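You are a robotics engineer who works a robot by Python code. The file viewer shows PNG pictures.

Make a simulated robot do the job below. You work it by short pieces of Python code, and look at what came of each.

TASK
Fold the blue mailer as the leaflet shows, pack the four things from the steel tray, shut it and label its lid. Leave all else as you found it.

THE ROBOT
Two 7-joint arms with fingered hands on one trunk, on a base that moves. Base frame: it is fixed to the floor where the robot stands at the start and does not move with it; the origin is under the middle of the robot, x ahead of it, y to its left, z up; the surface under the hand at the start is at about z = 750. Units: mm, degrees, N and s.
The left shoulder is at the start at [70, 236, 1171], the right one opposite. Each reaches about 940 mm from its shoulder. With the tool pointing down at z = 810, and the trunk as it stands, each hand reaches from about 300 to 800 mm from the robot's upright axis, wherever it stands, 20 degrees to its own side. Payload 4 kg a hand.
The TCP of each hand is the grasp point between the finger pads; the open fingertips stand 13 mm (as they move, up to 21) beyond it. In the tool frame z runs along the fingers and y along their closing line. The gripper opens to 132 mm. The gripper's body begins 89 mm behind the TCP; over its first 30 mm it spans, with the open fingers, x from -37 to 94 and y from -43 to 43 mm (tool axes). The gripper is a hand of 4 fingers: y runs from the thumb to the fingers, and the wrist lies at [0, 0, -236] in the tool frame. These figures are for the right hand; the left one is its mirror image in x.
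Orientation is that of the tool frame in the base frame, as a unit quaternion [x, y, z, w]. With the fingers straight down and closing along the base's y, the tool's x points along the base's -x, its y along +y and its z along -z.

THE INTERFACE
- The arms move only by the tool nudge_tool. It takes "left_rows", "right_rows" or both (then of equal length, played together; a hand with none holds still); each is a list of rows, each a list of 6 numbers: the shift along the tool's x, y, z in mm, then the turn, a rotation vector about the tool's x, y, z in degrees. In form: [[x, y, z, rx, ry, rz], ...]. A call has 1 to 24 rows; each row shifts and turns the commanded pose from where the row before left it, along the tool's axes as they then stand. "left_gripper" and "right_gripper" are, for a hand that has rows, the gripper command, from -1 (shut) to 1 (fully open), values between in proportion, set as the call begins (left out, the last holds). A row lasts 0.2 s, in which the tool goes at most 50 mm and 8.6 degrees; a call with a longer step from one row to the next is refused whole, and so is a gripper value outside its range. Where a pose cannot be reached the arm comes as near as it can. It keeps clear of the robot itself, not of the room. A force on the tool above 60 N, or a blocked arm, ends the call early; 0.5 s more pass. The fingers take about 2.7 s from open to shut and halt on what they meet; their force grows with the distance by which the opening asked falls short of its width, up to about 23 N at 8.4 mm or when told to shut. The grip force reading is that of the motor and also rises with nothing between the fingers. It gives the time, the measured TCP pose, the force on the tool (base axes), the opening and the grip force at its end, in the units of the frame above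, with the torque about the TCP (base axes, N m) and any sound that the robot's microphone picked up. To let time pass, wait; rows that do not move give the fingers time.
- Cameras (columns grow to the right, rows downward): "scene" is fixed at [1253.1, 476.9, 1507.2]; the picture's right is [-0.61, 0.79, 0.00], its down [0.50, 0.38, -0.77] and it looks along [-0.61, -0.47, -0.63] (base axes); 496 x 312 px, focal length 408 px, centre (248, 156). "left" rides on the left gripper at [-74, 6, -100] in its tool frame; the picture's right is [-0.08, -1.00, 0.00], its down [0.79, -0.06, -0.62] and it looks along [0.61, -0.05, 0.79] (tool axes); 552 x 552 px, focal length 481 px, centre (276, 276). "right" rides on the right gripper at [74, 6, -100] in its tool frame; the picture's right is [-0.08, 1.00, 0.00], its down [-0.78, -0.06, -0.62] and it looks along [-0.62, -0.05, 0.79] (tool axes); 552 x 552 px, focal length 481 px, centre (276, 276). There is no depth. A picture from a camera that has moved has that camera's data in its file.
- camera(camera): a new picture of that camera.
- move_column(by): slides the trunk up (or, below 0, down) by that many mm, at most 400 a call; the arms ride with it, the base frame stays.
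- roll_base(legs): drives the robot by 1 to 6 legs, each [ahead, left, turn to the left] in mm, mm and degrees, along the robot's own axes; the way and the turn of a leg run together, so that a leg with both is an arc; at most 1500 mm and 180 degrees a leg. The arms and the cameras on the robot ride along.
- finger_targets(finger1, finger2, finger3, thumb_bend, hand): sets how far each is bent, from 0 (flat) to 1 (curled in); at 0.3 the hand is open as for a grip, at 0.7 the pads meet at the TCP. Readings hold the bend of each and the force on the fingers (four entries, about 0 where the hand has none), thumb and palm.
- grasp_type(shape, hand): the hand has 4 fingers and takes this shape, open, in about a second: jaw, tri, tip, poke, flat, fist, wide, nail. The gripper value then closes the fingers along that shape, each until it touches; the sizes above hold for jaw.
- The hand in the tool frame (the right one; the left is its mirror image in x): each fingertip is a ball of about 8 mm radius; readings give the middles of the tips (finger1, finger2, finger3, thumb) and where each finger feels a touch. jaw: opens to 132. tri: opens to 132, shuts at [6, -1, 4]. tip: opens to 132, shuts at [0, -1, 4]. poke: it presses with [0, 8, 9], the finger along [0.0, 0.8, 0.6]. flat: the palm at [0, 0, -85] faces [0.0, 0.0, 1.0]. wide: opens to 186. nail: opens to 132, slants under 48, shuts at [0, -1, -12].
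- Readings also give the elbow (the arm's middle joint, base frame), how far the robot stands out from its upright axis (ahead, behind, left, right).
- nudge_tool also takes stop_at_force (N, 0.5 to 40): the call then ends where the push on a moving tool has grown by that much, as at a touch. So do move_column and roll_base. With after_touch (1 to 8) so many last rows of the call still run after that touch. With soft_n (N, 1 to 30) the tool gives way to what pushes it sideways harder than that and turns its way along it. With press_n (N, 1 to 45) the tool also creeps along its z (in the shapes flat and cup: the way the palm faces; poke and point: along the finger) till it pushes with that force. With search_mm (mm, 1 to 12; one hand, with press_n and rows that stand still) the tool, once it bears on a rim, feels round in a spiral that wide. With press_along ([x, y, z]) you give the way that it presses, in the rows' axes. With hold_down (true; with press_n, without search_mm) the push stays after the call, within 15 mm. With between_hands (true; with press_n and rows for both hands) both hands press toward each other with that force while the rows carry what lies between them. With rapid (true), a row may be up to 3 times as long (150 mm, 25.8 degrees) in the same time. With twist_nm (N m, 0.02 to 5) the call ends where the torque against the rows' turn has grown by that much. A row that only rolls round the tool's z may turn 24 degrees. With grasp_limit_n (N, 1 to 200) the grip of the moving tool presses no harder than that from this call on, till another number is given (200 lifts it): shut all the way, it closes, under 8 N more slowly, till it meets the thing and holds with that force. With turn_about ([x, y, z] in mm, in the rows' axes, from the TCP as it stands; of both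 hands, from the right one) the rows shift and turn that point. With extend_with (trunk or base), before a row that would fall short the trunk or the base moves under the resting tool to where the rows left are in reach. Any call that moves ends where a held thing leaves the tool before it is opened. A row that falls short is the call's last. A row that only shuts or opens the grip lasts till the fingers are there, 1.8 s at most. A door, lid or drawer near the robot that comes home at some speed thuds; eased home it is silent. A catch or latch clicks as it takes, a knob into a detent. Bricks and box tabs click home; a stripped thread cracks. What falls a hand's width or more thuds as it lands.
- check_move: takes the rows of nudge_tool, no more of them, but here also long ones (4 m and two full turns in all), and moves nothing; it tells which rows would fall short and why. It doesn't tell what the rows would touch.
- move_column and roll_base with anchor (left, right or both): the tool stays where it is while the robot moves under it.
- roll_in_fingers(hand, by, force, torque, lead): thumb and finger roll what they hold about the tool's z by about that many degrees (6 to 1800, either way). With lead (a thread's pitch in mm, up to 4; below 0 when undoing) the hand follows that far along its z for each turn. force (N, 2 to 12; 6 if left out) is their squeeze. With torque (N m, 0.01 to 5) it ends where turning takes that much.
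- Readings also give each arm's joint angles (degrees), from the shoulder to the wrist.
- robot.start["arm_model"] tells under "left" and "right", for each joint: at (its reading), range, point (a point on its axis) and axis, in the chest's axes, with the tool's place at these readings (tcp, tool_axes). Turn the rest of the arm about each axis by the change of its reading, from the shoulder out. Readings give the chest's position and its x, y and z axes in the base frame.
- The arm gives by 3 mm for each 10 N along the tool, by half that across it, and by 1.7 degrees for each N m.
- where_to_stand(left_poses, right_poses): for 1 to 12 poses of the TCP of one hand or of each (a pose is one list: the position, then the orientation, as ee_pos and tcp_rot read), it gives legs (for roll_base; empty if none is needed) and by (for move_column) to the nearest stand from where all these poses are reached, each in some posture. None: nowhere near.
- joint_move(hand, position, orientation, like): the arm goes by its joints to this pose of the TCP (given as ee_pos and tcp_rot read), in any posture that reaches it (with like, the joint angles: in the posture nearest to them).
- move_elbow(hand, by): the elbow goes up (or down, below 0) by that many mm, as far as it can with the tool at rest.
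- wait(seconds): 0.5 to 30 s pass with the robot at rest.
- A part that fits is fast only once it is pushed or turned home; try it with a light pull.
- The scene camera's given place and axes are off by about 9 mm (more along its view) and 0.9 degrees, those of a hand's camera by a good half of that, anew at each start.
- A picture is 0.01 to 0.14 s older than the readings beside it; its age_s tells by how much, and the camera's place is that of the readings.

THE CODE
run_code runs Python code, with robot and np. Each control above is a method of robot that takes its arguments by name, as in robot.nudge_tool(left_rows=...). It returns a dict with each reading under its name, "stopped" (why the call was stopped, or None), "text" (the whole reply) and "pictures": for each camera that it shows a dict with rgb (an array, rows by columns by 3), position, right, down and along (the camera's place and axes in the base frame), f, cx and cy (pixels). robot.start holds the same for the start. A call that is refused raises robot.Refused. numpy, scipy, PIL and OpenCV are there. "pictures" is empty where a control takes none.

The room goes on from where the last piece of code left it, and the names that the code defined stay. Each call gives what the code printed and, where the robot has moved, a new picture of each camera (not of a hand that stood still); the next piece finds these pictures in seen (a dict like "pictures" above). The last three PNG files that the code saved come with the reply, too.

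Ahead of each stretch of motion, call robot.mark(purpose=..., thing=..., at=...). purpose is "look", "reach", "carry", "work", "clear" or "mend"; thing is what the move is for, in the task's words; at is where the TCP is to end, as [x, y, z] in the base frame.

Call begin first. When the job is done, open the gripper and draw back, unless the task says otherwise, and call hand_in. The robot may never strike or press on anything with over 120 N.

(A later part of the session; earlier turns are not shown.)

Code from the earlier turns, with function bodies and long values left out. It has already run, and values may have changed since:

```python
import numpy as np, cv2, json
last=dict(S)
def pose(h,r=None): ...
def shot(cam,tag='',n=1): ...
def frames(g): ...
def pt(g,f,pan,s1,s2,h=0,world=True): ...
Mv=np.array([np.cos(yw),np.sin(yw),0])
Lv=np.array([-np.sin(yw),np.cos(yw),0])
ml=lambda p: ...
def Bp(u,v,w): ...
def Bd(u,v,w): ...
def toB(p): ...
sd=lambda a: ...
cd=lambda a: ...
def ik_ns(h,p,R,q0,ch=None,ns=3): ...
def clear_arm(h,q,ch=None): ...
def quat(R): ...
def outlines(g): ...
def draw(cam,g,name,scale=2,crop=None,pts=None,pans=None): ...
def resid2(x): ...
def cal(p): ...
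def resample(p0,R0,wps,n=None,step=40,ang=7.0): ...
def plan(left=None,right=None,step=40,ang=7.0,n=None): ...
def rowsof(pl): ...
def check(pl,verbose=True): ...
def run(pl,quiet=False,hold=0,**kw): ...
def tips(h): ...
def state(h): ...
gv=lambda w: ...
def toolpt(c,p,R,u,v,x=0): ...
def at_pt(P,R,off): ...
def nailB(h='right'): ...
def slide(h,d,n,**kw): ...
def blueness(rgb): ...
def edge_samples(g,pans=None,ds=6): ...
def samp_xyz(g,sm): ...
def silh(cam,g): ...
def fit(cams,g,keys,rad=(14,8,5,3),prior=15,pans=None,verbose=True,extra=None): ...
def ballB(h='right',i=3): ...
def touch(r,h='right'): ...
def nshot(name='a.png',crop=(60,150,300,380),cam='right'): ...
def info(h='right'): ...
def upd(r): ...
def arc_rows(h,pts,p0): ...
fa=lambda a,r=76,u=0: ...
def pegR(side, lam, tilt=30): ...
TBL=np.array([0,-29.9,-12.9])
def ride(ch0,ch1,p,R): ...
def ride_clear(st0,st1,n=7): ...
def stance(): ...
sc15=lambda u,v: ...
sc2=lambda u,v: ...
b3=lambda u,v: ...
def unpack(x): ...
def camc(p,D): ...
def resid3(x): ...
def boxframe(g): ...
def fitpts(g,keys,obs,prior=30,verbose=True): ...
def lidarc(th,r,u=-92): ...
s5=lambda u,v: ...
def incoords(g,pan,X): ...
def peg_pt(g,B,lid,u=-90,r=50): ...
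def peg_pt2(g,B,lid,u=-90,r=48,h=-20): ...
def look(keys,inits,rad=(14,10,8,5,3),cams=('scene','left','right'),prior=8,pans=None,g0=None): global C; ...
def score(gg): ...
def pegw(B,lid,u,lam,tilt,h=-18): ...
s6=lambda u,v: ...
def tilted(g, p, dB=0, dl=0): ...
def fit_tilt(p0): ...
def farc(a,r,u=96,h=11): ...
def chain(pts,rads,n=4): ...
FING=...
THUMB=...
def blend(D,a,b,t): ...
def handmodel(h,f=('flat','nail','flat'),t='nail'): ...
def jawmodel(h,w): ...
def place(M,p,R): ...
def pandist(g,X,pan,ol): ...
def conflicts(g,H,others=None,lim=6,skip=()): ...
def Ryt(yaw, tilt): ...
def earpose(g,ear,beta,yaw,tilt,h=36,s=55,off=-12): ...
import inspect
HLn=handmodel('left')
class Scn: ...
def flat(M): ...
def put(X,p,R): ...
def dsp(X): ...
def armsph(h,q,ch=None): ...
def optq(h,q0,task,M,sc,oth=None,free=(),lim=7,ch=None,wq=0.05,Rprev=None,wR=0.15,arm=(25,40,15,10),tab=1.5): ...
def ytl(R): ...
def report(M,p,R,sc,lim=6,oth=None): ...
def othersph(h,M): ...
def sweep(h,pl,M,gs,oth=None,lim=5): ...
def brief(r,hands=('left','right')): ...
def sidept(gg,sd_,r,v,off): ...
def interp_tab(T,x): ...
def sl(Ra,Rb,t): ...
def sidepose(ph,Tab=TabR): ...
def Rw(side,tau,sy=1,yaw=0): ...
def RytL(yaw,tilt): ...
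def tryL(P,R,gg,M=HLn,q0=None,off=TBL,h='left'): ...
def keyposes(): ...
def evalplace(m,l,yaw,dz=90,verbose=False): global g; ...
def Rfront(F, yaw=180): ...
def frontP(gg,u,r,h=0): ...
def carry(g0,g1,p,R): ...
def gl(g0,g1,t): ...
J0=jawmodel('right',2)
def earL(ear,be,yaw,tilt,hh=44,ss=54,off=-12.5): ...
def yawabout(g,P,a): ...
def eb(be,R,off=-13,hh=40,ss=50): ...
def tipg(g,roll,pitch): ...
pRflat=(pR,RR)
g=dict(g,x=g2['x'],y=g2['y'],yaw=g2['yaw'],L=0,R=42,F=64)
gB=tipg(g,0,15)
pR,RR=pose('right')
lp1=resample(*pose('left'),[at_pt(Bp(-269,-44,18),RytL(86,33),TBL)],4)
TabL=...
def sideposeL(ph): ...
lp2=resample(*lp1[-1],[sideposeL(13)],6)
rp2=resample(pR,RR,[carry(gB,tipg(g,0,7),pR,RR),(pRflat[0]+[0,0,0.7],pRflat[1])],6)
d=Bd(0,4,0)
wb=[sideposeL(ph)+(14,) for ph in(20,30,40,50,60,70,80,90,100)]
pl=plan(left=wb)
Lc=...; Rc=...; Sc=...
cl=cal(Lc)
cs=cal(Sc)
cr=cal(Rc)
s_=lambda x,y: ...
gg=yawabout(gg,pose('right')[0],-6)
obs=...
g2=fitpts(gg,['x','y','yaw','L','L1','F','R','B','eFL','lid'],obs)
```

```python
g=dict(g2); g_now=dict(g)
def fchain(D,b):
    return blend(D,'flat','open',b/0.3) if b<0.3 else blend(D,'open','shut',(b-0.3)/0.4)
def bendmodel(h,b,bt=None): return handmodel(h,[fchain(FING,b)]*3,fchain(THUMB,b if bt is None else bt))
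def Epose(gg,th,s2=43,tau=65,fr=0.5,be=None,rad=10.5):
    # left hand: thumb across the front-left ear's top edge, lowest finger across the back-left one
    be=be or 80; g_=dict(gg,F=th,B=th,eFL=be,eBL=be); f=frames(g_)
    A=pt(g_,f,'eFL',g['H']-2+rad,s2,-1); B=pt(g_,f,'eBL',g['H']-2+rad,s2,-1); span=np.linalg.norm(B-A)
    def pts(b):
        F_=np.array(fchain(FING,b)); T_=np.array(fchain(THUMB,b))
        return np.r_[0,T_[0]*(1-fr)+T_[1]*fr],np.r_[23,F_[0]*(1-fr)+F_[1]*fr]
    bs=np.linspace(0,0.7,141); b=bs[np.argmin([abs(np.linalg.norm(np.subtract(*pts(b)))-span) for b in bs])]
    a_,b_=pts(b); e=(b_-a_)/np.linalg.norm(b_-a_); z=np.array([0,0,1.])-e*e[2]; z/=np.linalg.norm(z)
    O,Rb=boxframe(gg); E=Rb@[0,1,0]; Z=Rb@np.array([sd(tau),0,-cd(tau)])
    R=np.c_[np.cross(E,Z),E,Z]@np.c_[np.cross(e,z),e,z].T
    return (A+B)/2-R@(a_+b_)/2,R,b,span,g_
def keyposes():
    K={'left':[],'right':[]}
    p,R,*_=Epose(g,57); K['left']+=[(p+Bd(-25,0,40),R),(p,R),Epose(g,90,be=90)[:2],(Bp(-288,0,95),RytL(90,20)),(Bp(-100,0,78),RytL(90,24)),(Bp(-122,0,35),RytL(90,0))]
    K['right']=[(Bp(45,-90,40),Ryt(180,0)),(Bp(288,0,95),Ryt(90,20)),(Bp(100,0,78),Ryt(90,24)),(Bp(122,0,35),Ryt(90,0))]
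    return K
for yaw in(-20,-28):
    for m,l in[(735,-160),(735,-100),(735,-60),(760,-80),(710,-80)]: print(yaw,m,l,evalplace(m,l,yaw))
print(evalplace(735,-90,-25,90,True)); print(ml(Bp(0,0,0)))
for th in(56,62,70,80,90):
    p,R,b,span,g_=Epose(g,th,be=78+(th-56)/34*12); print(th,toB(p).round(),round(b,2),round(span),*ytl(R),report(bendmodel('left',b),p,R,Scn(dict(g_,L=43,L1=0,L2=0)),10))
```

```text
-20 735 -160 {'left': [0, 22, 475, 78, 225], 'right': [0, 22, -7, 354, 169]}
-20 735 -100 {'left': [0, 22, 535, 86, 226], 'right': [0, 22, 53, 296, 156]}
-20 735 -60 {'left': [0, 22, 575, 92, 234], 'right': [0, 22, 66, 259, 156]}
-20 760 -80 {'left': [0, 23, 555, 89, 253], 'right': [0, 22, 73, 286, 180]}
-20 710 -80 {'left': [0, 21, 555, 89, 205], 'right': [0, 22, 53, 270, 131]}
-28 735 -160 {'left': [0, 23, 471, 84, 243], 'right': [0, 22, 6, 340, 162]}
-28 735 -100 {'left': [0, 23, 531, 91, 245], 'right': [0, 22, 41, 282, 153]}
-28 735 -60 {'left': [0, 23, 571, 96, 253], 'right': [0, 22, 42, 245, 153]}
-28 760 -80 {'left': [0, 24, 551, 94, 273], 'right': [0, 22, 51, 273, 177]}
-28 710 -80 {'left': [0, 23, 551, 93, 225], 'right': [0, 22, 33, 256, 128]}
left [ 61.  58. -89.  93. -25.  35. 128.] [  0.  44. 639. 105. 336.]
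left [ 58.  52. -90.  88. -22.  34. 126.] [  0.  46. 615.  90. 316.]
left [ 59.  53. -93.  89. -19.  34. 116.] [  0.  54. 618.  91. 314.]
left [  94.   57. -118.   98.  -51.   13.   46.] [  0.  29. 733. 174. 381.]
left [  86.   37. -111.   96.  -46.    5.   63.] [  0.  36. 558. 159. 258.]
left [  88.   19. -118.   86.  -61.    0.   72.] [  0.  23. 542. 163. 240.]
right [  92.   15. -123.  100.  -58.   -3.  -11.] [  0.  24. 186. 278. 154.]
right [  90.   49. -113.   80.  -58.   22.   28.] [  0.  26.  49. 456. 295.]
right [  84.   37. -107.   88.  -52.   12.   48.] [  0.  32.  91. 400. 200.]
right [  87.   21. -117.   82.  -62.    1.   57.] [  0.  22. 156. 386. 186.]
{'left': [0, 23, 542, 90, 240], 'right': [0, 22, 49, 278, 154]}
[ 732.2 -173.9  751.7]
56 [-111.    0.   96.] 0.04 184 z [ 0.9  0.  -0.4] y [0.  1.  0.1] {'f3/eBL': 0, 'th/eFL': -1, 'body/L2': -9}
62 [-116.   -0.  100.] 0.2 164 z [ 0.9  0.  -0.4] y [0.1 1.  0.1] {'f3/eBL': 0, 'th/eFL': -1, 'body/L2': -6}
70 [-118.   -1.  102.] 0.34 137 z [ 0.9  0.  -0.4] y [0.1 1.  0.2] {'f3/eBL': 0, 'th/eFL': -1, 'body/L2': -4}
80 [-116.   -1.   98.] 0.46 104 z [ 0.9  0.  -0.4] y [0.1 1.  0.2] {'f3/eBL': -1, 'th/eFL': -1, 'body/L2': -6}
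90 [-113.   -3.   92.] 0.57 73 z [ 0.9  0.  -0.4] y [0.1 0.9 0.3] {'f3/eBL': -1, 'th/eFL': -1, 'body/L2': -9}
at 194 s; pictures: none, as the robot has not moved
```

```python
g0=dict(g,L=43,L1=0,L2=0,eFL=78,eBL=76,R=42); Pn=745*Mv-88*Lv; gN=dict(g0,x=Pn[0],y=Pn[1],yaw=-23)
pR,RR=pose('right'); pL,RL=pose('left')
w1=[at_pt(Bp(-150,-18,118),RytL(88,8),TBL)+(14,),at_pt(Bp(-190,-18,135),RytL(85,14),TBL)+(24,),at_pt(Bp(-215,-15,175),RytL(75,16),TBL)]
lp1=resample(pL,RL,w1,resample(pL,RL,w1,None,35,7),35,7)
pE,RE,bE,_,_=Epose(dict(gN,F=58),58,tau=62,fr=0.6)
g=gN; pre=(pE+Bd(-30,0,85),RE); g=g0
n=max(9,resample(*lp1[-1],[pre],None,40,7.5)); print(len(lp1),n)
lp2=resample(*lp1[-1],[pre],n,40,7.5); ss=[(1-np.cos(np.pi*(i+1)/n))/2*0.5+0.5*(i+1)/n for i in range(n)]
rp1=[(pR+np.array([0,0,3.0])*(i+1)/len(lp1),RR) for i in range(len(lp1))]
rp2=[carry(g0,gl(g0,gN,s_),*rp1[-1]) for s_ in ss]
for i in range(n):
    r_=report(HLn,*lp2[i],Scn(gl(g0,gN,ss[i])),12,put(flat(J0)[0],*rp2[i]))
    if r_: print(i,r_)
print(report(bendmodel('left',0),*pre,Scn(gN),20))
pl={'left':lp1+lp2,'right':rp1+rp2}; check(pl)
```

```text
6 12
{}
n 18 | every row is in reach
   left err 0.0 q [ 70.  63. -93. 101. -26.  31. 134.] clear wall/stand/disp/table [457. 129. 244. 155.]
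   right err 0.0 q [  82.   23. -115.  113.  -60.  -35.  -19.] clear wall/stand/disp/table [ 95. 254. 118.  78.]
at 194 s; pictures: scene
```

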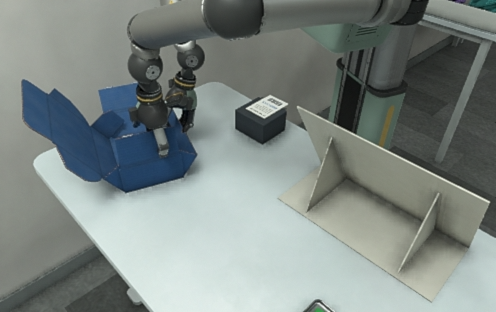

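```python
robot.mark(purpose='carry',thing='mailer, away from the room wall',at=rp2[-1][0].tolist())
r=run(pl); g=dict(gN)
robot.mark(purpose='reach',thing='left ears of the mailer',at=pE.tolist())
r=upd(robot.grasp_type(shape='wide',hand='left')); brief(r,['left']); print(last['left_fingertips'],last['left_bend'])
Lc=shot('left','preE',2); Sc=shot('scene','x',2); Rc=shot('right','x'); draw(cal(Rc),g,'r.png',2); draw(cal(Lc),g,'l.png',2); draw(cal(Sc),g,'s.png',4,(0,20,270,260))
```

```text
t=198.6 stopped=None
 L B=[-223.1  -31.   180.4] F=[-0.9  0.3 -0.4] w=39.5 ff=[0.1, 0.0, 0.0, 0.0, 0.0, 0.0] q=[68, 63, -90, 102, -27, 30, 134]
 R B=[ -33.8 -114.2   33.4] F=[-0.5 -0.3  2.4] w=0.0 ff=[7.5, 7.2, 4.9, 0.0, 20.7, 0.0] q=[85, 22, -119, 113, -57, -34, -18]
  | left joints allow a turn about the tool's z of: [320.0, -40.0]
  | right joints allow a turn about the tool's z of: [200.0, -170.0]
t=199.5 stopped=None
 L B=[-138.4   -1.2  180.3] F=[-0.1  0.6 -0.4] w=184.5 ff=[0.0, 0.0, 0.1, 0.0, 0.0, 0.1] q=[68, 63, -90, 102, -27, 30, 134]
[[-22.2, 99.1, -9.3], [-1.0, 101.5, -12.0], [22.2, 98.2, -8.4], [-0.1, -97.4, -12.3]] [0.03, 0.03, 0.04, 0.0]
at 200 s; pictures: scene, right, left, r.png, l.png, s.png
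```

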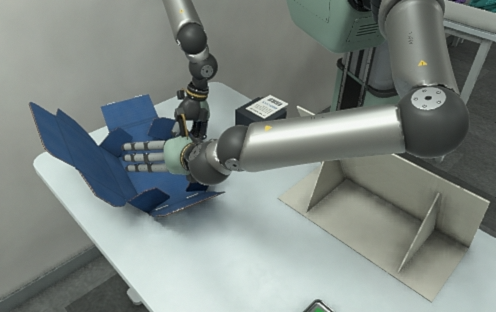

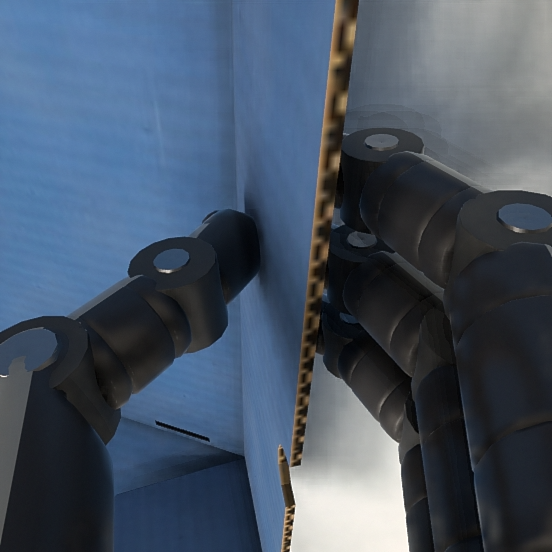

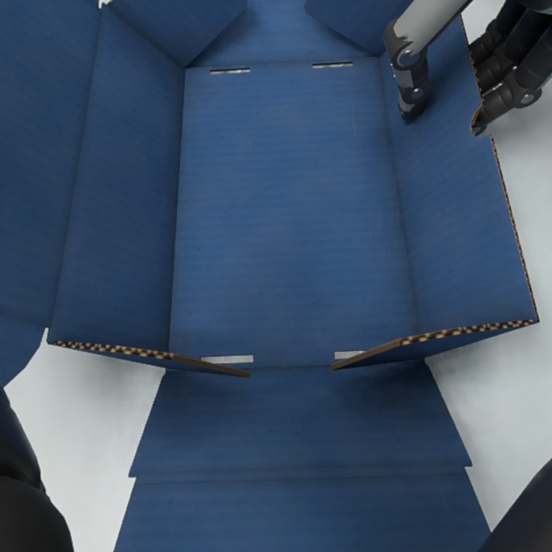

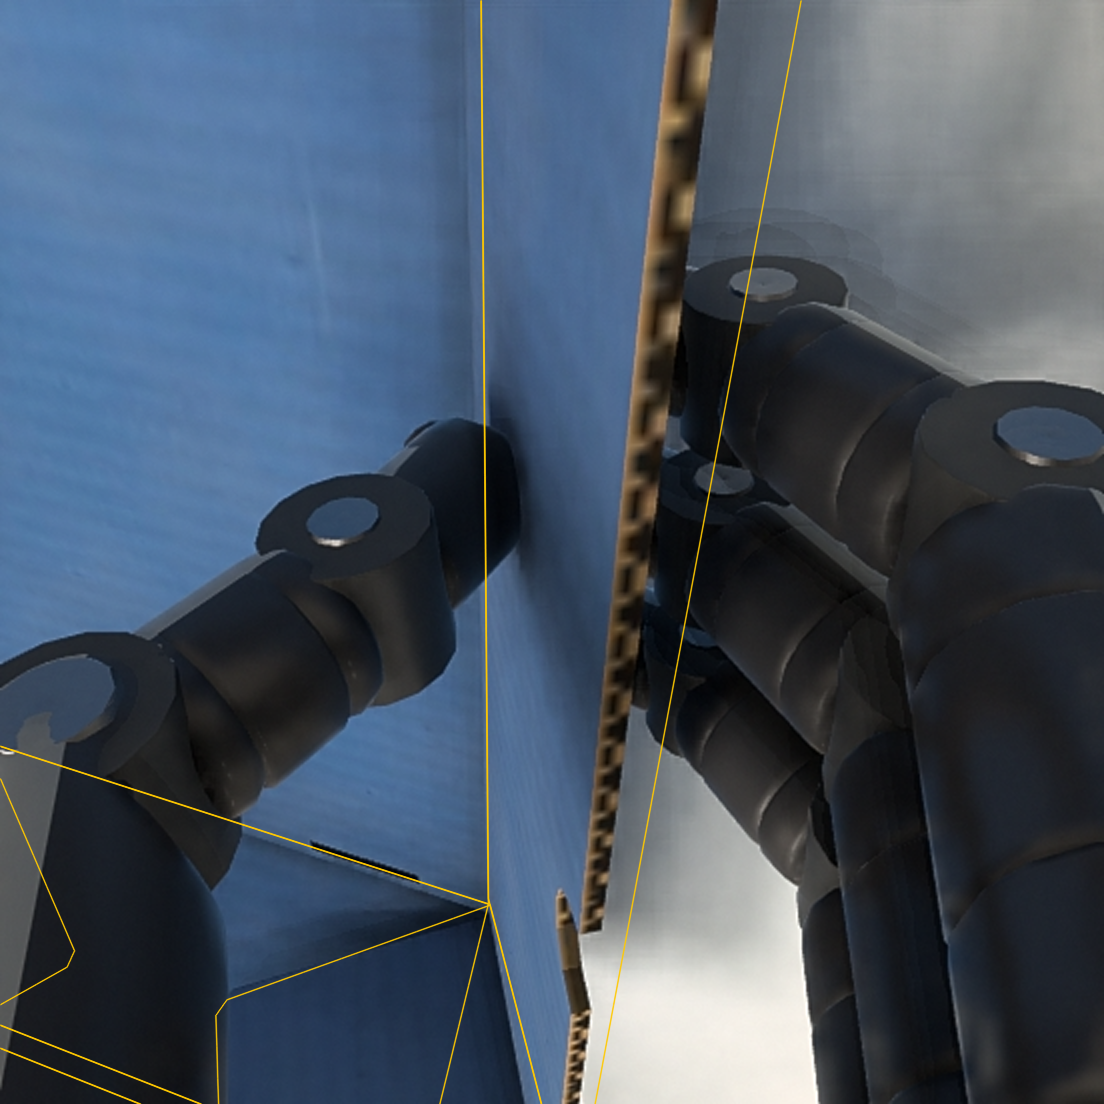

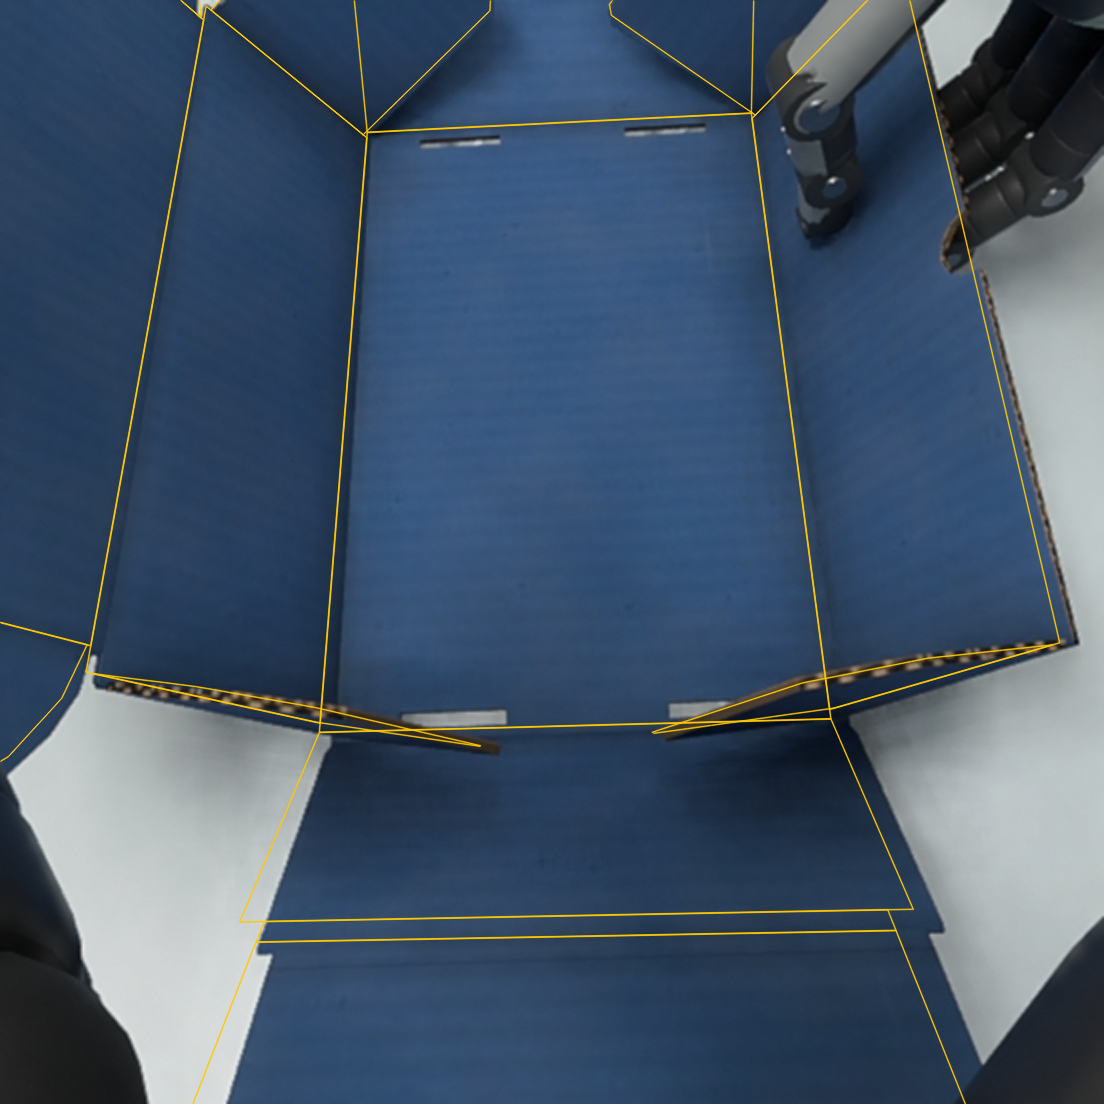

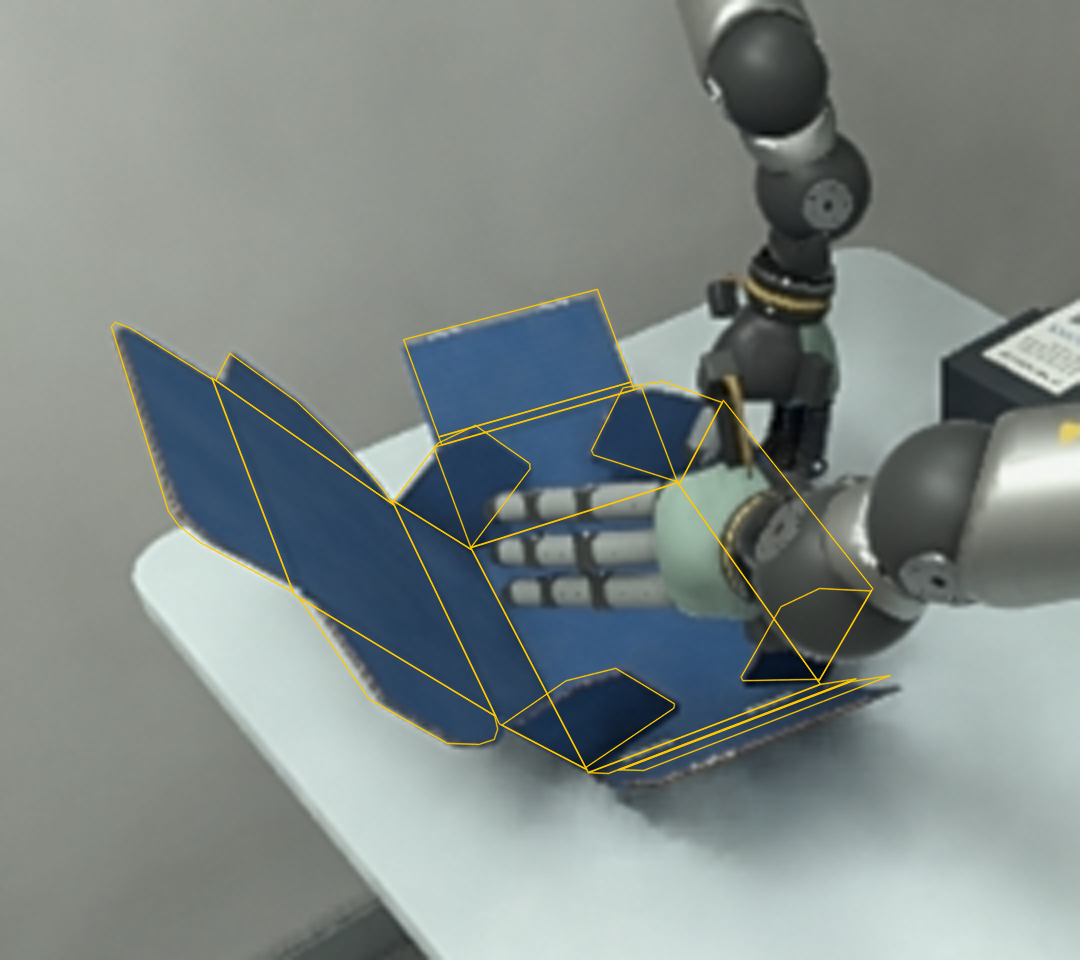

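```python
THUMB['flat']=[(-97.5,-12.3),(-82,-29),(-62,-53),(-35,-89)]
cl=cal(Lc); cs=cal(Sc)
obs=[(cl,'base','a','b',(185,68)),(cl,'base','a','-b',(379,57)),(cl,'base','-a','b',(166,368)),(cl,'base','-a','-b',(425,358)),(cl,'B','-af','H',(49,341)),(cl,'F','-af','H',(536,320)),
(cl,'eBL','eh','Le',(249,372)),(cl,'eBL','H-2','ec',(172,353)),(cl,'eFL','eh','Le',(332,365)),(cl,'eFL','H-2','ec',(402,338)),(cl,'L','b','Hs',(129,476)),(cl,'L','-b','Hs',(472,466)),(cl,'B','af','H',(103,5)),
(cl,'eBR',2,'Le-3',(245,8)),(cl,'eFR',2,'Le-3',(307,10))]
g=fitpts(g,['x','y','yaw','F','B','eBL','eFL','L','eFR','eBR'],obs)
draw(cl,g,'l.png',2); print(incoords(g,'F',tips('right')).round(1))
for th in(58,64,72,80,90):
    p,R,b,span,g_=Epose(g,th,s2=42,tau=62,fr=0.6,be=79+(th-58)/32*11); print(th,toB(p).round(),round(b,2),round(span),*ytl(R),report(bendmodel('left',b),p,R,Scn(g_),10))
```

```text
{'x': (719.8, 0.8), 'y': (-201.6, 0.8), 'yaw': (-22.0, 0.2), 'F': (77.3, 0.8), 'B': (72.9, 0.9), 'eBL': (75.0, 1.3), 'eFL': (77.1, 2.0), 'L': (40.6, 1.2), 'eFR': (51.6, 2.7), 'eBR': (50.4, 2.9)} rms 5.04
[[ 67.2  31.  -17.3]
 [ 44.1  31.6 -16.6]
 [ 19.9  32.2 -16.7]
 [ 42.3  35.   -1.2]]
58 [-108.   -3.   94.] 0.02 179 z [ 0.9  0.  -0.5] y [0.1 1.  0.1] {'f3/eBL': 0, 'th/eFL': -1, 'body/L2': 3}
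64 [-113.   -1.   98.] 0.21 159 z [ 0.9  0.  -0.5] y [0.1 1.  0.1] {'f3/eBL': 0, 'th/eFL': -1, 'body/L2': 5}
72 [-115.   -1.   99.] 0.36 132 z [ 0.9  0.  -0.5] y [0.1 1.  0.2] {'f3/eBL': -1, 'th/eFL': -2, 'body/L2': 6}
80 [-113.   -1.   97.] 0.46 106 z [ 0.9  0.  -0.5] y [0.1 1.  0.2] {'f3/eBL': -1, 'th/eFL': -2, 'body/L2': 6}
90 [-111.   -2.   91.] 0.57 75 z [ 0.9  0.  -0.5] y [0.1 0.9 0.3] {'f3/eBL': -1, 'th/eFL': -1, 'body/L2': 4}
at 200 s; pictures: l.png
```

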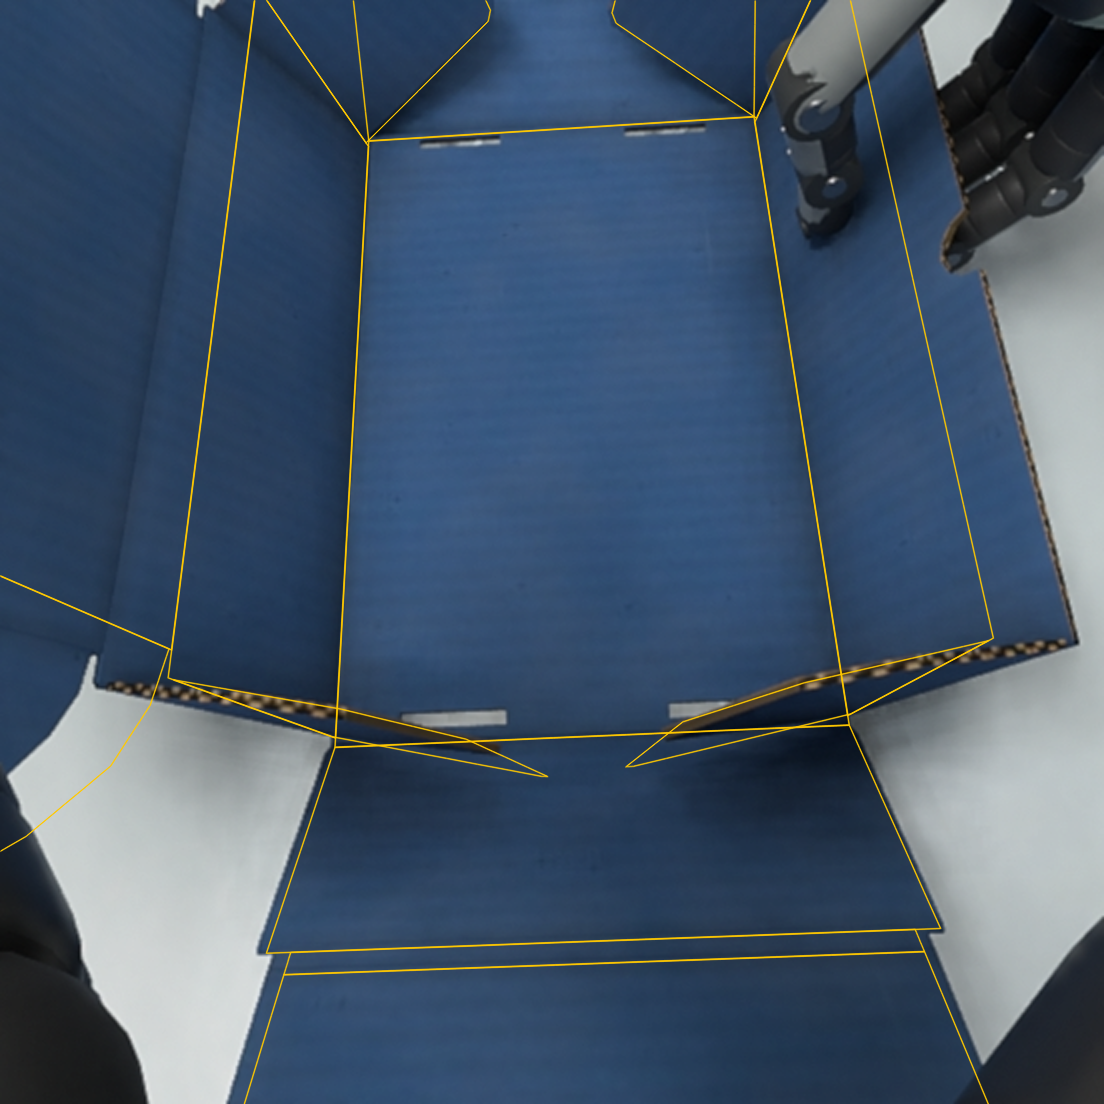

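```python
obs=[(cl,'base','a','b',(185,68)),(cl,'base','a','-b',(379,57)),(cl,'base','-a','b',(166,368)),(cl,'base','-a','-b',(425,358)),(cl,'B','-af','H',(49,341)),(cl,'F','-af','H',(536,320)),
(cl,'eBL',4,'Le',(249,372)),(cl,'eBL','eh','Le',(172,353)),(cl,'eFL',4,'Le',(332,365)),(cl,'eFL','eh','Le',(402,338)),(cl,'L','b','Hs',(129,476)),(cl,'L','-b','Hs',(472,466)),(cl,'B','af','H',(103,5)),
(cl,'eBR',2,'Le-3',(245,8)),(cl,'eFR',2,'Le-3',(307,10))]
g=fitpts(gN,['x','y','yaw','F','B','eBL','eFL','L','eFR','eBR'],obs)
draw(cl,g,'l.png',2); print(incoords(g,'F',tips('right')).round(1))
for th in(57,64,72,80,90):
    p,R,b,span,g_=Epose(g,th,s2=43,tau=62,fr=0.6,be=79+(th-58)/32*11); print(th,toB(p).round(),round(b,2),round(span),*ytl(R),report(bendmodel('left',b),p,R,Scn(g_),10))
```

```text
{'x': (719.1, 0.7), 'y': (-203.6, 0.6), 'yaw': (-22.3, 0.2), 'F': (58.1, 0.7), 'B': (55.0, 0.9), 'eBL': (77.7, 0.7), 'eFL': (79.8, 0.7), 'L': (38.2, 1.0), 'eFR': (79.2, 2.2), 'eBR': (76.8, 2.6)} rms 0.74
[[65.5 34.8 -5.9]
 [42.4 35.2 -5.2]
 [18.2 35.9 -5.2]
 [40.5 33.4 10.5]]
57 [-108.   -3.   94.] 0.0 181 z [ 0.9  0.  -0.5] y [0.1 1.  0.1] {'f3/eBL': -1, 'th/eFL': -1}
64 [-114.   -1.   99.] 0.22 157 z [ 0.9  0.  -0.5] y [0.1 1.  0.1] {'f3/eBL': 0, 'th/eFL': -1}
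72 [-115.   -1.  100.] 0.37 130 z [ 0.9  0.  -0.5] y [0.1 1.  0.2] {'f3/eBL': -1, 'th/eFL': -2}
80 [-113.   -1.   97.] 0.46 104 z [ 0.9  0.  -0.5] y [0.1 1.  0.2] {'f3/eBL': -1, 'th/eFL': -2}
90 [-111.   -2.   91.] 0.57 73 z [ 0.9  0.  -0.5] y [0.1 0.9 0.3] {'f3/eBL': -1, 'th/eFL': -1}
at 200 s; pictures: l.png
```

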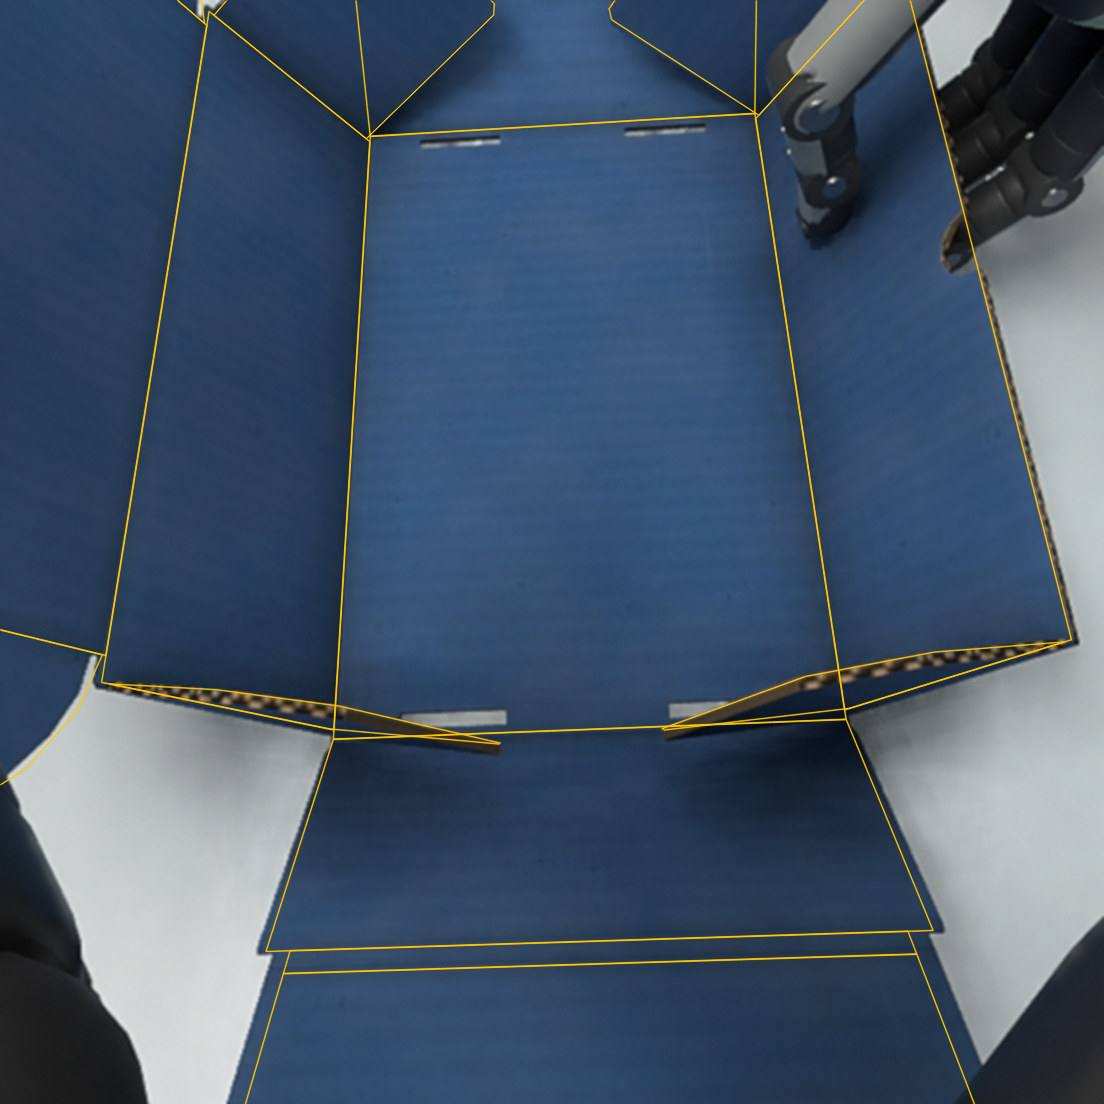

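```python
def bend_for(w): return 0.7-0.4*w/132
def roofg(g,sd_,ph,ps): return dict(g,**{sd_:ph,sd_+'1':ps/2,sd_+'2':ps/2})
def rollpose(g,sd_,ph,ps,r2,tilt,w,v=0,off=-11):
    gg=roofg(g,sd_,ph,ps); P=pt(gg,frames(gg),sd_+'2',v,r2,off); R=Ryt(90 if sd_=='R' else -90,tilt)
    return at_pt(P,R,np.r_[0,fchain(FING,bend_for(w))[0]])
gU=dict(g,F=90,B=90,eFR=88,eBR=88,eFL=90,eBL=90)
Roll1=[(45,2,64,20,62),(60,8,62,22,62),(75,14,60,24,62),(88,22,58,24,62),(90,45,56,24,62),(90,68,55,24,62),(90,90,54,22,62)]
q=np.array([90,49,-113,80,-58,22,28.])
for ph,ps,r2,tilt,w_ in Roll1:
    p,R=rollpose(gU,'R',ph,ps,r2,tilt,w_); q,e=ik_ns('right',p,R,q); M=bendmodel('right',bend_for(w_))
    print(ph,ps,toB(p).round(),'thumb',toB(p+R@M['th'][0,:3]).round(),round(e),clear_arm('right',q).round(),report(M,p,R,Scn(roofg(gU,'R',ph,ps)),8))
pR,RR=pose('right'); M62=bendmodel('right',bend_for(62)); FB62=np.r_[0,fchain(FING,bend_for(62))[0]]
preR=at_pt(Bp(268,0,128),Ryt(90,18),FB62)
wr=[(pR-RR[:,2]*75,RR,25),(Bp(150,-95,165),sl(RR,preR[1],0.45)),(Bp(265,-20,150),sl(RR,preR[1],0.9)),preR]
pE,RE,bE,_,_=Epose(g,57,s2=43,tau=62,fr=0.6,be=79); pE=pE+Bd(0,2,0)
wl=[(pE+Bd(-4,0,25),RE,20),(pE+Bd(0,0,3),RE,6)]
pl=plan(left=wl,right=wr,step=38,ang=7.5); sweep('right',pl,M62,g,None,8); sweep('left',pl,bendmodel('left',0),g,None,5); check(pl)
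```

```text
45 2 [276.   0.  91.] thumb [313.   0.  73.] 0 [ 59. 455. 298. 137.] {'f1/R2': -9, 'f2/R2': -9, 'f3/R2': -9}
60 8 [239.  -0. 117.] thumb [276.  -0.  98.] 0 [ 59. 455. 286. 162.] {'f1/R2': -4, 'f2/R2': -4, 'f3/R2': -4}
75 14 [197.  -0. 131.] thumb [233.  -0. 110.] 0 [ 63. 455. 270. 174.] {'f1/R2': 1, 'f2/R2': 1, 'f3/R2': 1}
88 22 [156.  -0. 132.] thumb [192.  -0. 111.] 0 [ 72. 447. 252. 175.] {'f1/R2': 0, 'f2/R2': 0, 'f3/R2': 0}
90 45 [129.  -0. 120.] thumb [165.  -0. 100.] 0 [ 81. 424. 237. 164.] {'f1/R2': 1, 'f2/R2': 1, 'f3/R2': 1}
90 68 [113.  -0. 103.] thumb [149.  -0.  83.] 0 [ 89. 412. 225. 147.] {'f1/R2': 1, 'f2/R2': 1, 'f3/R2': 1}
90 90 [105.   0.  84.] thumb [142.   0.  65.] 0 [ 99. 405. 215. 129.] {'f1/R2': 1, 'f2/R2': 1, 'f3/R2': 1, 'th/R': 5, 'th/eFR': 7, 'th/eBR': 7}
   15 [-108.   -1.   99.] {'f3/eBL': 4, 'th/eFL': 4}
   16 [-108.   -1.   97.] {'f3/eBL': 1, 'th/eFL': 2}
n 17 | every row is in reach
   left err 0.0 q [ 61.  55. -93.  93. -20.  29. 129.] clear wall/stand/disp/table [616.  98. 314.  98.]
   right err 0.0 q [  96.   46. -118.   76.  -60.   26.   26.] clear wall/stand/disp/table [ 51. 250. 120. 104.]
at 200 s; pictures: scene
```

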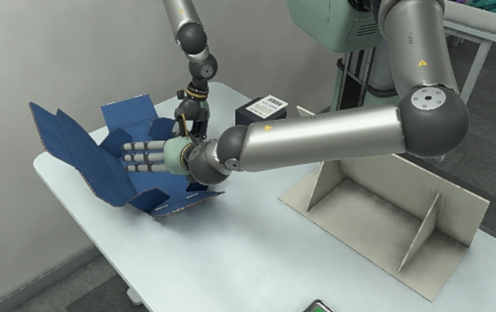

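```python
pl2={'left':[pose('left')]*2+pl['left'],'right':[pose('right')]*2+pl['right']}
robot.mark(purpose='reach',thing='left ears and right side wall of the mailer',at=pE.tolist())
r=run(pl2,right_gripper=gv(62),grasp_limit_n=200); print(last['left_touch'],toB(tips('left')).round(1))
Lc=shot('left','E0',2); Sc=shot('scene','x',2); Rc=shot('right','x'); draw(cal(Rc),g,'r.png',2); draw(cal(Lc),g,'l.png',2); draw(cal(Sc),g,'s.png',6,(30,60,230,240))
```

```text
t=206.0 stopped=None
 L B=[-106.9   -0.2   97.7] F=[-0.6  0.4  0.1] w=185.7 ff=[0.1, 0.0, 0.1, 0.0, 0.1, 0.0] q=[61, 55, -95, 94, -19, 28, 130]
 R B=[310.4   3.8 121.4] F=[-0.5  1.   0. ] w=61.6 ff=[0.1, 0.0, 0.1, 0.0, 0.0, 0.1] q=[91, 47, -108, 74, -67, 22, 21]
  | left joints allow a turn about the tool's z of: [320.0, -50.0]
  | right joints allow a turn about the tool's z of: [160.0, -210.0]
None [[-100.1   95.1  133.2]
 [-112.1  100.2  116.1]
 [-120.9  100.8   93.4]
 [-126.  -101.3   93.3]]
at 206 s; pictures: scene, right, left, r.png, l.png, s.png
```

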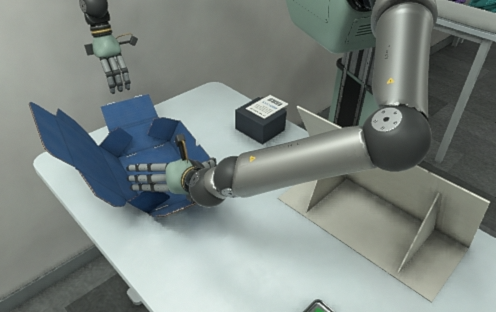

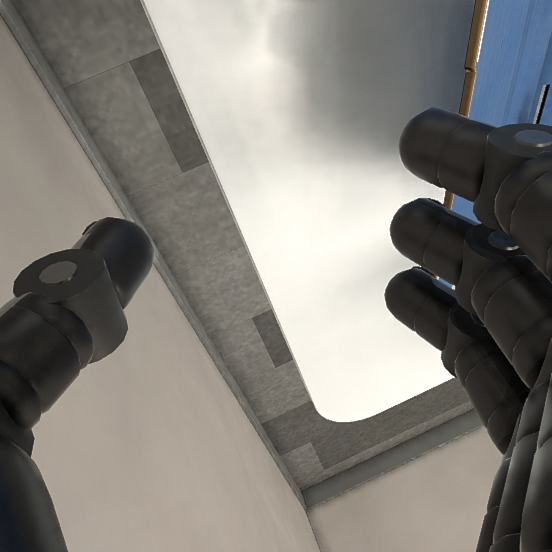

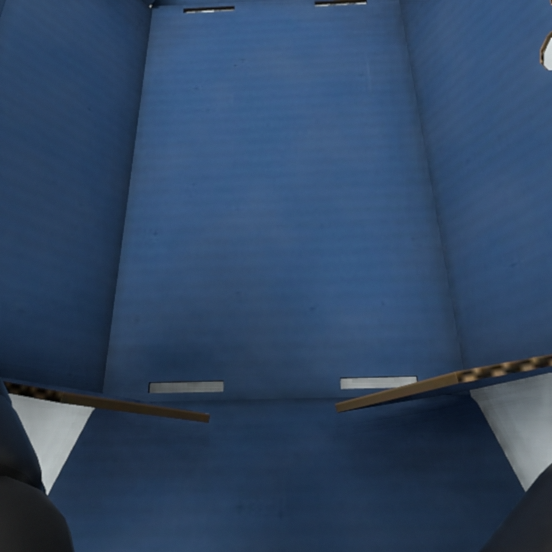

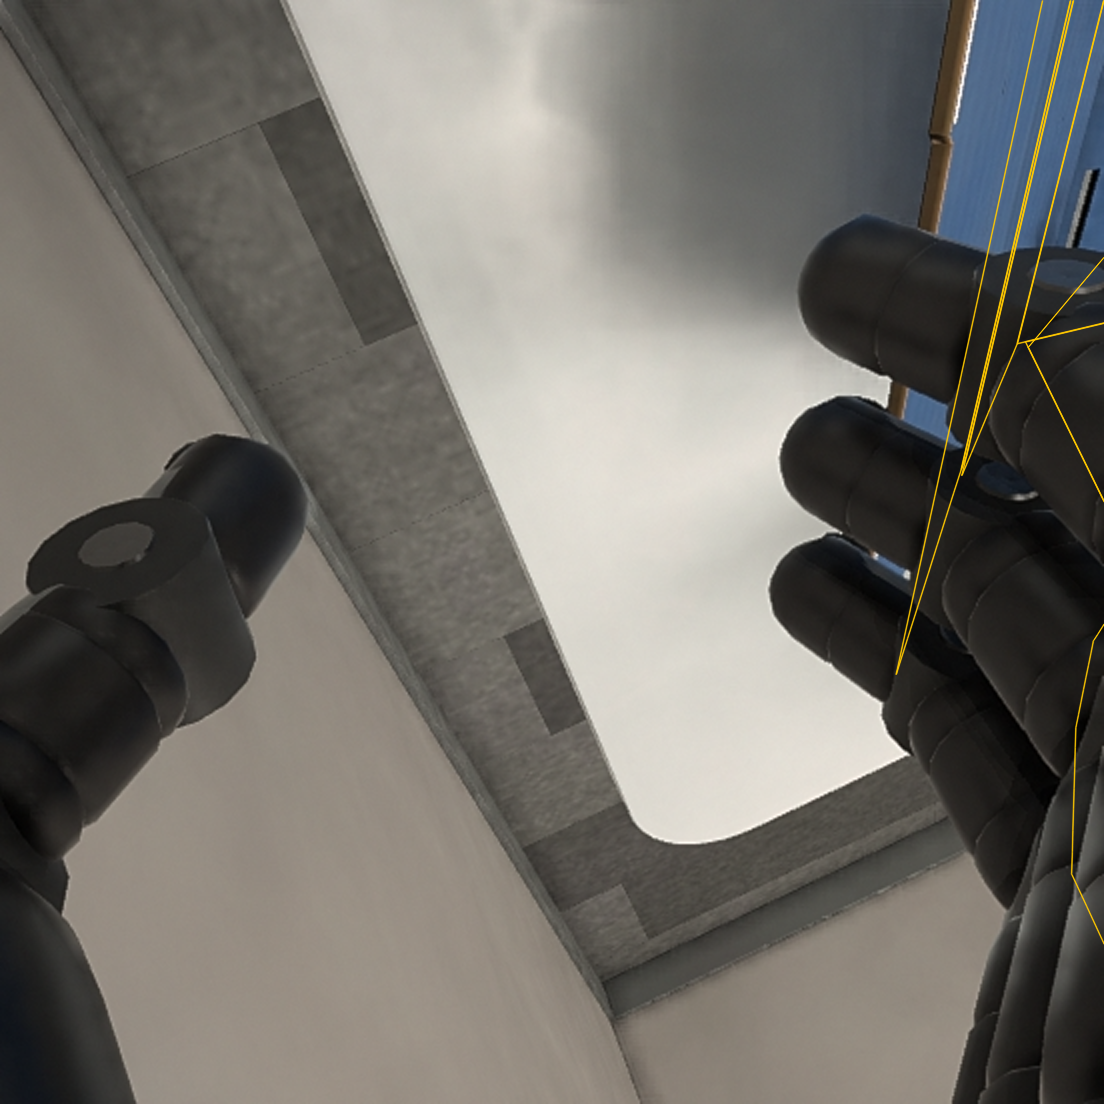

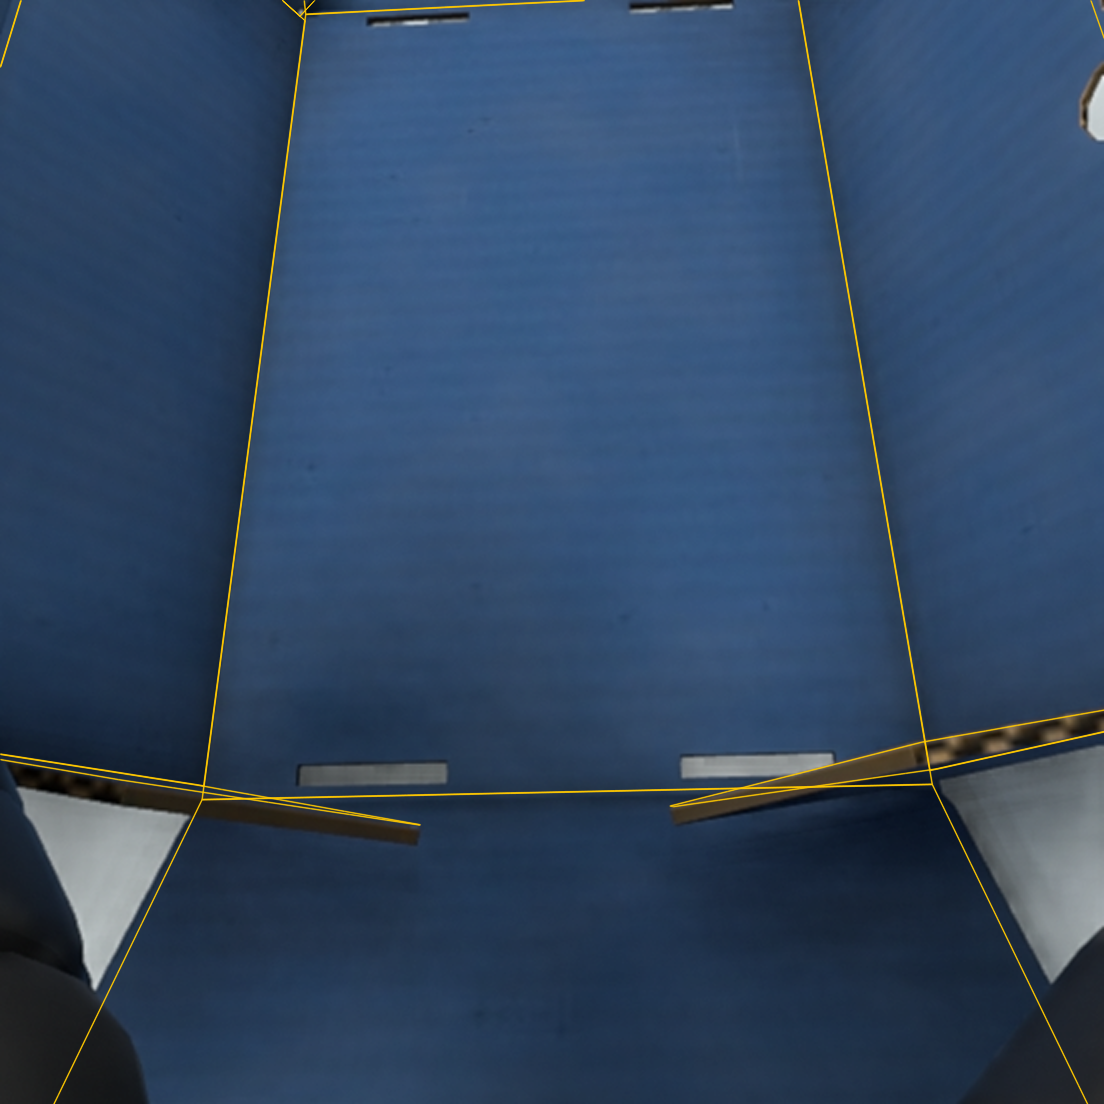

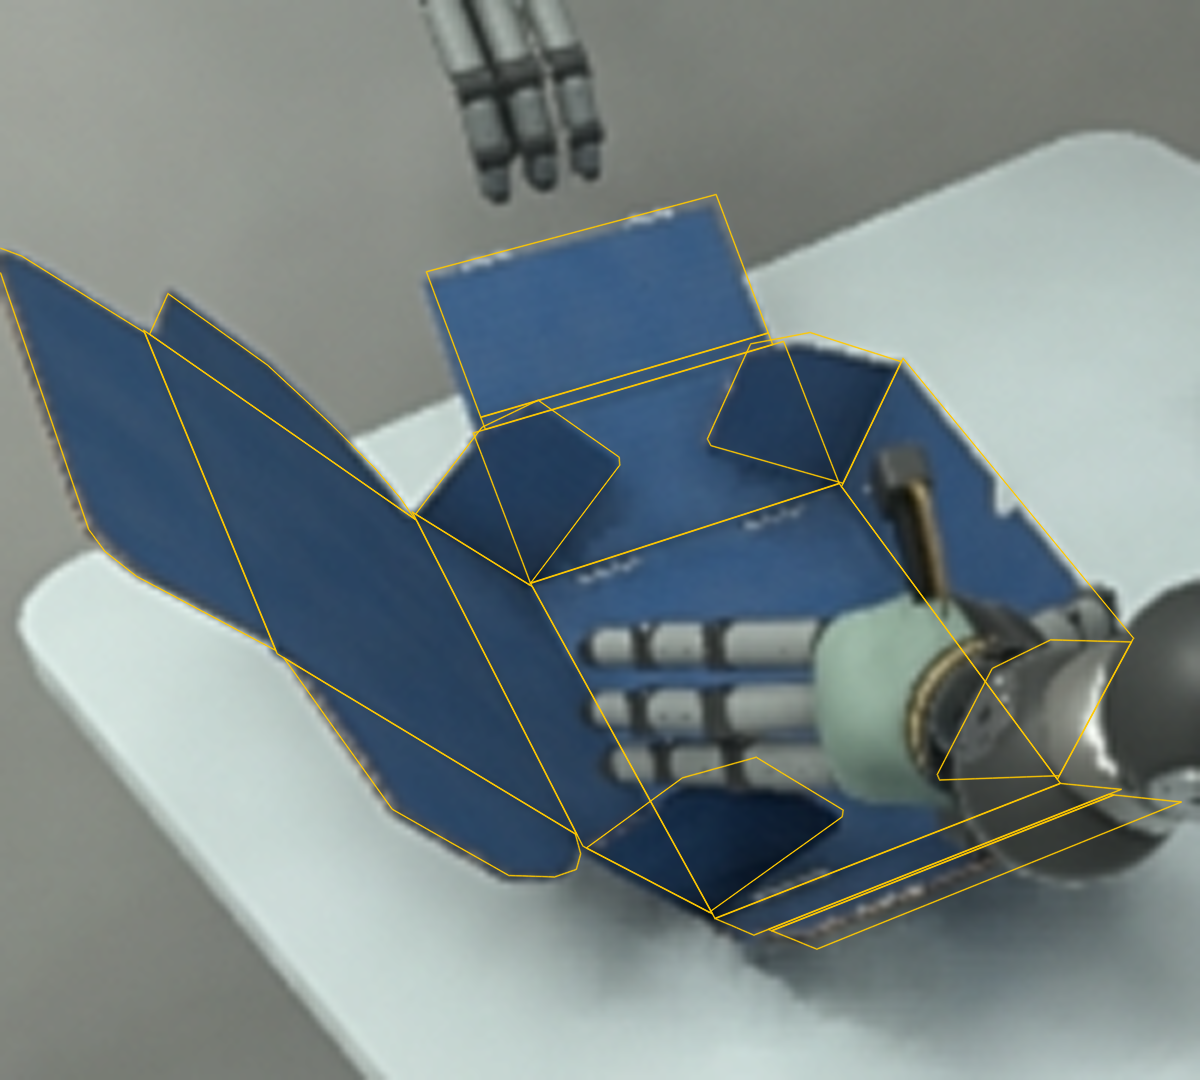

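```python
src=inspect.getsource(outlines).replace("(H-2,ec),(H-2,0)","(70,51),(H-2,0)"); exec(src)
def Epose(gg,th,s2=42,tau=62,fr=0.65,be=80,rad=10.0):
    g_=dict(gg,F=th,B=th,eFL=be,eBL=be); f=frames(g_); s1=74.3-0.085*s2+rad
    A=pt(g_,f,'eFL',s1,s2,-1); B=pt(g_,f,'eBL',s1,s2,-1); span=np.linalg.norm(B-A)
    def pts(b):
        F_=np.array(fchain(FING,b)); T_=np.array(fchain(THUMB,b))
        return np.r_[0,T_[0]*(1-fr)+T_[1]*fr],np.r_[23,F_[0]*(1-fr)+F_[1]*fr]
    bs=np.linspace(0,0.7,141); b=bs[np.argmin([abs(np.linalg.norm(np.subtract(*pts(b)))-span) for b in bs])]
    a_,b_=pts(b); e=(b_-a_)/np.linalg.norm(b_-a_); z=np.array([0,0,1.])-e*e[2]; z/=np.linalg.norm(z)
    O,Rb=boxframe(gg); E=Rb@[0,1,0]; Z=Rb@np.array([sd(tau),0,-cd(tau)])
    R=np.c_[np.cross(E,Z),E,Z]@np.c_[np.cross(e,z),e,z].T
    op=fchain(FING,b)[0][0]-fchain(THUMB,b)[0][0]-(13+5*min(1,b/0.3))
    return (A+B)/2-R@(a_+b_)/2,R,b,op,g_
for th in(57,61,66,72,78,84,90):
    p,R,b,op,g_=Epose(g,th,be=79+(th-57)/33*12); print(th,toB(p).round(1),round(b,2),round(op))
robot.mark(purpose='work',thing='left ears of the mailer (press them down so the walls stand upright)',at=Epose(g,90,be=91)[0].tolist())
r=slide('left',(2,0,-12),4,stop_at_force=1.5); brief(r,['left']); print(last['left_touch'],toB(tips('left')).round(1))
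```

```text
57 [-107.1   -2.8   89.6] 0.02 183
61 [-110.5   -1.8   92.7] 0.14 160
66 [-114.5   -0.7   95.7] 0.3 132
72 [-113.3   -0.9   94.9] 0.37 109
78 [-112.    -1.3   93. ] 0.44 86
84 [-110.7   -1.7   90.1] 0.5 64
90 [-109.4   -2.4   86.2] 0.57 43
t=207.4 stopped=stopped in row 4 (left hand): the force on the tool changed by as much as was asked; the commanded pose now lies on the row's line, as far along as the tool got
 L B=[-106.3   -0.8   91.8] F=[ 0.5  0.6 -0.7] w=185.7 ff=[0.1, 0.1, 0.1, 0.0, 0.0, 0.0] q=[61, 55, -95, 93, -18, 29, 129]
  | left joints allow a turn about the tool's z of: [320.0, -50.0]
  | stopped in row 4 (left hand): the force on the tool changed by as much as was asked; the commanded pose now lies on the row's line, as far along as the tool got
None [[ -99.1   94.5  127.5]
 [-111.2   99.6  110.4]
 [-120.7  102.6   89.2]
 [-125.5 -101.9   87.3]]
at 207 s; pictures: scene, left
```

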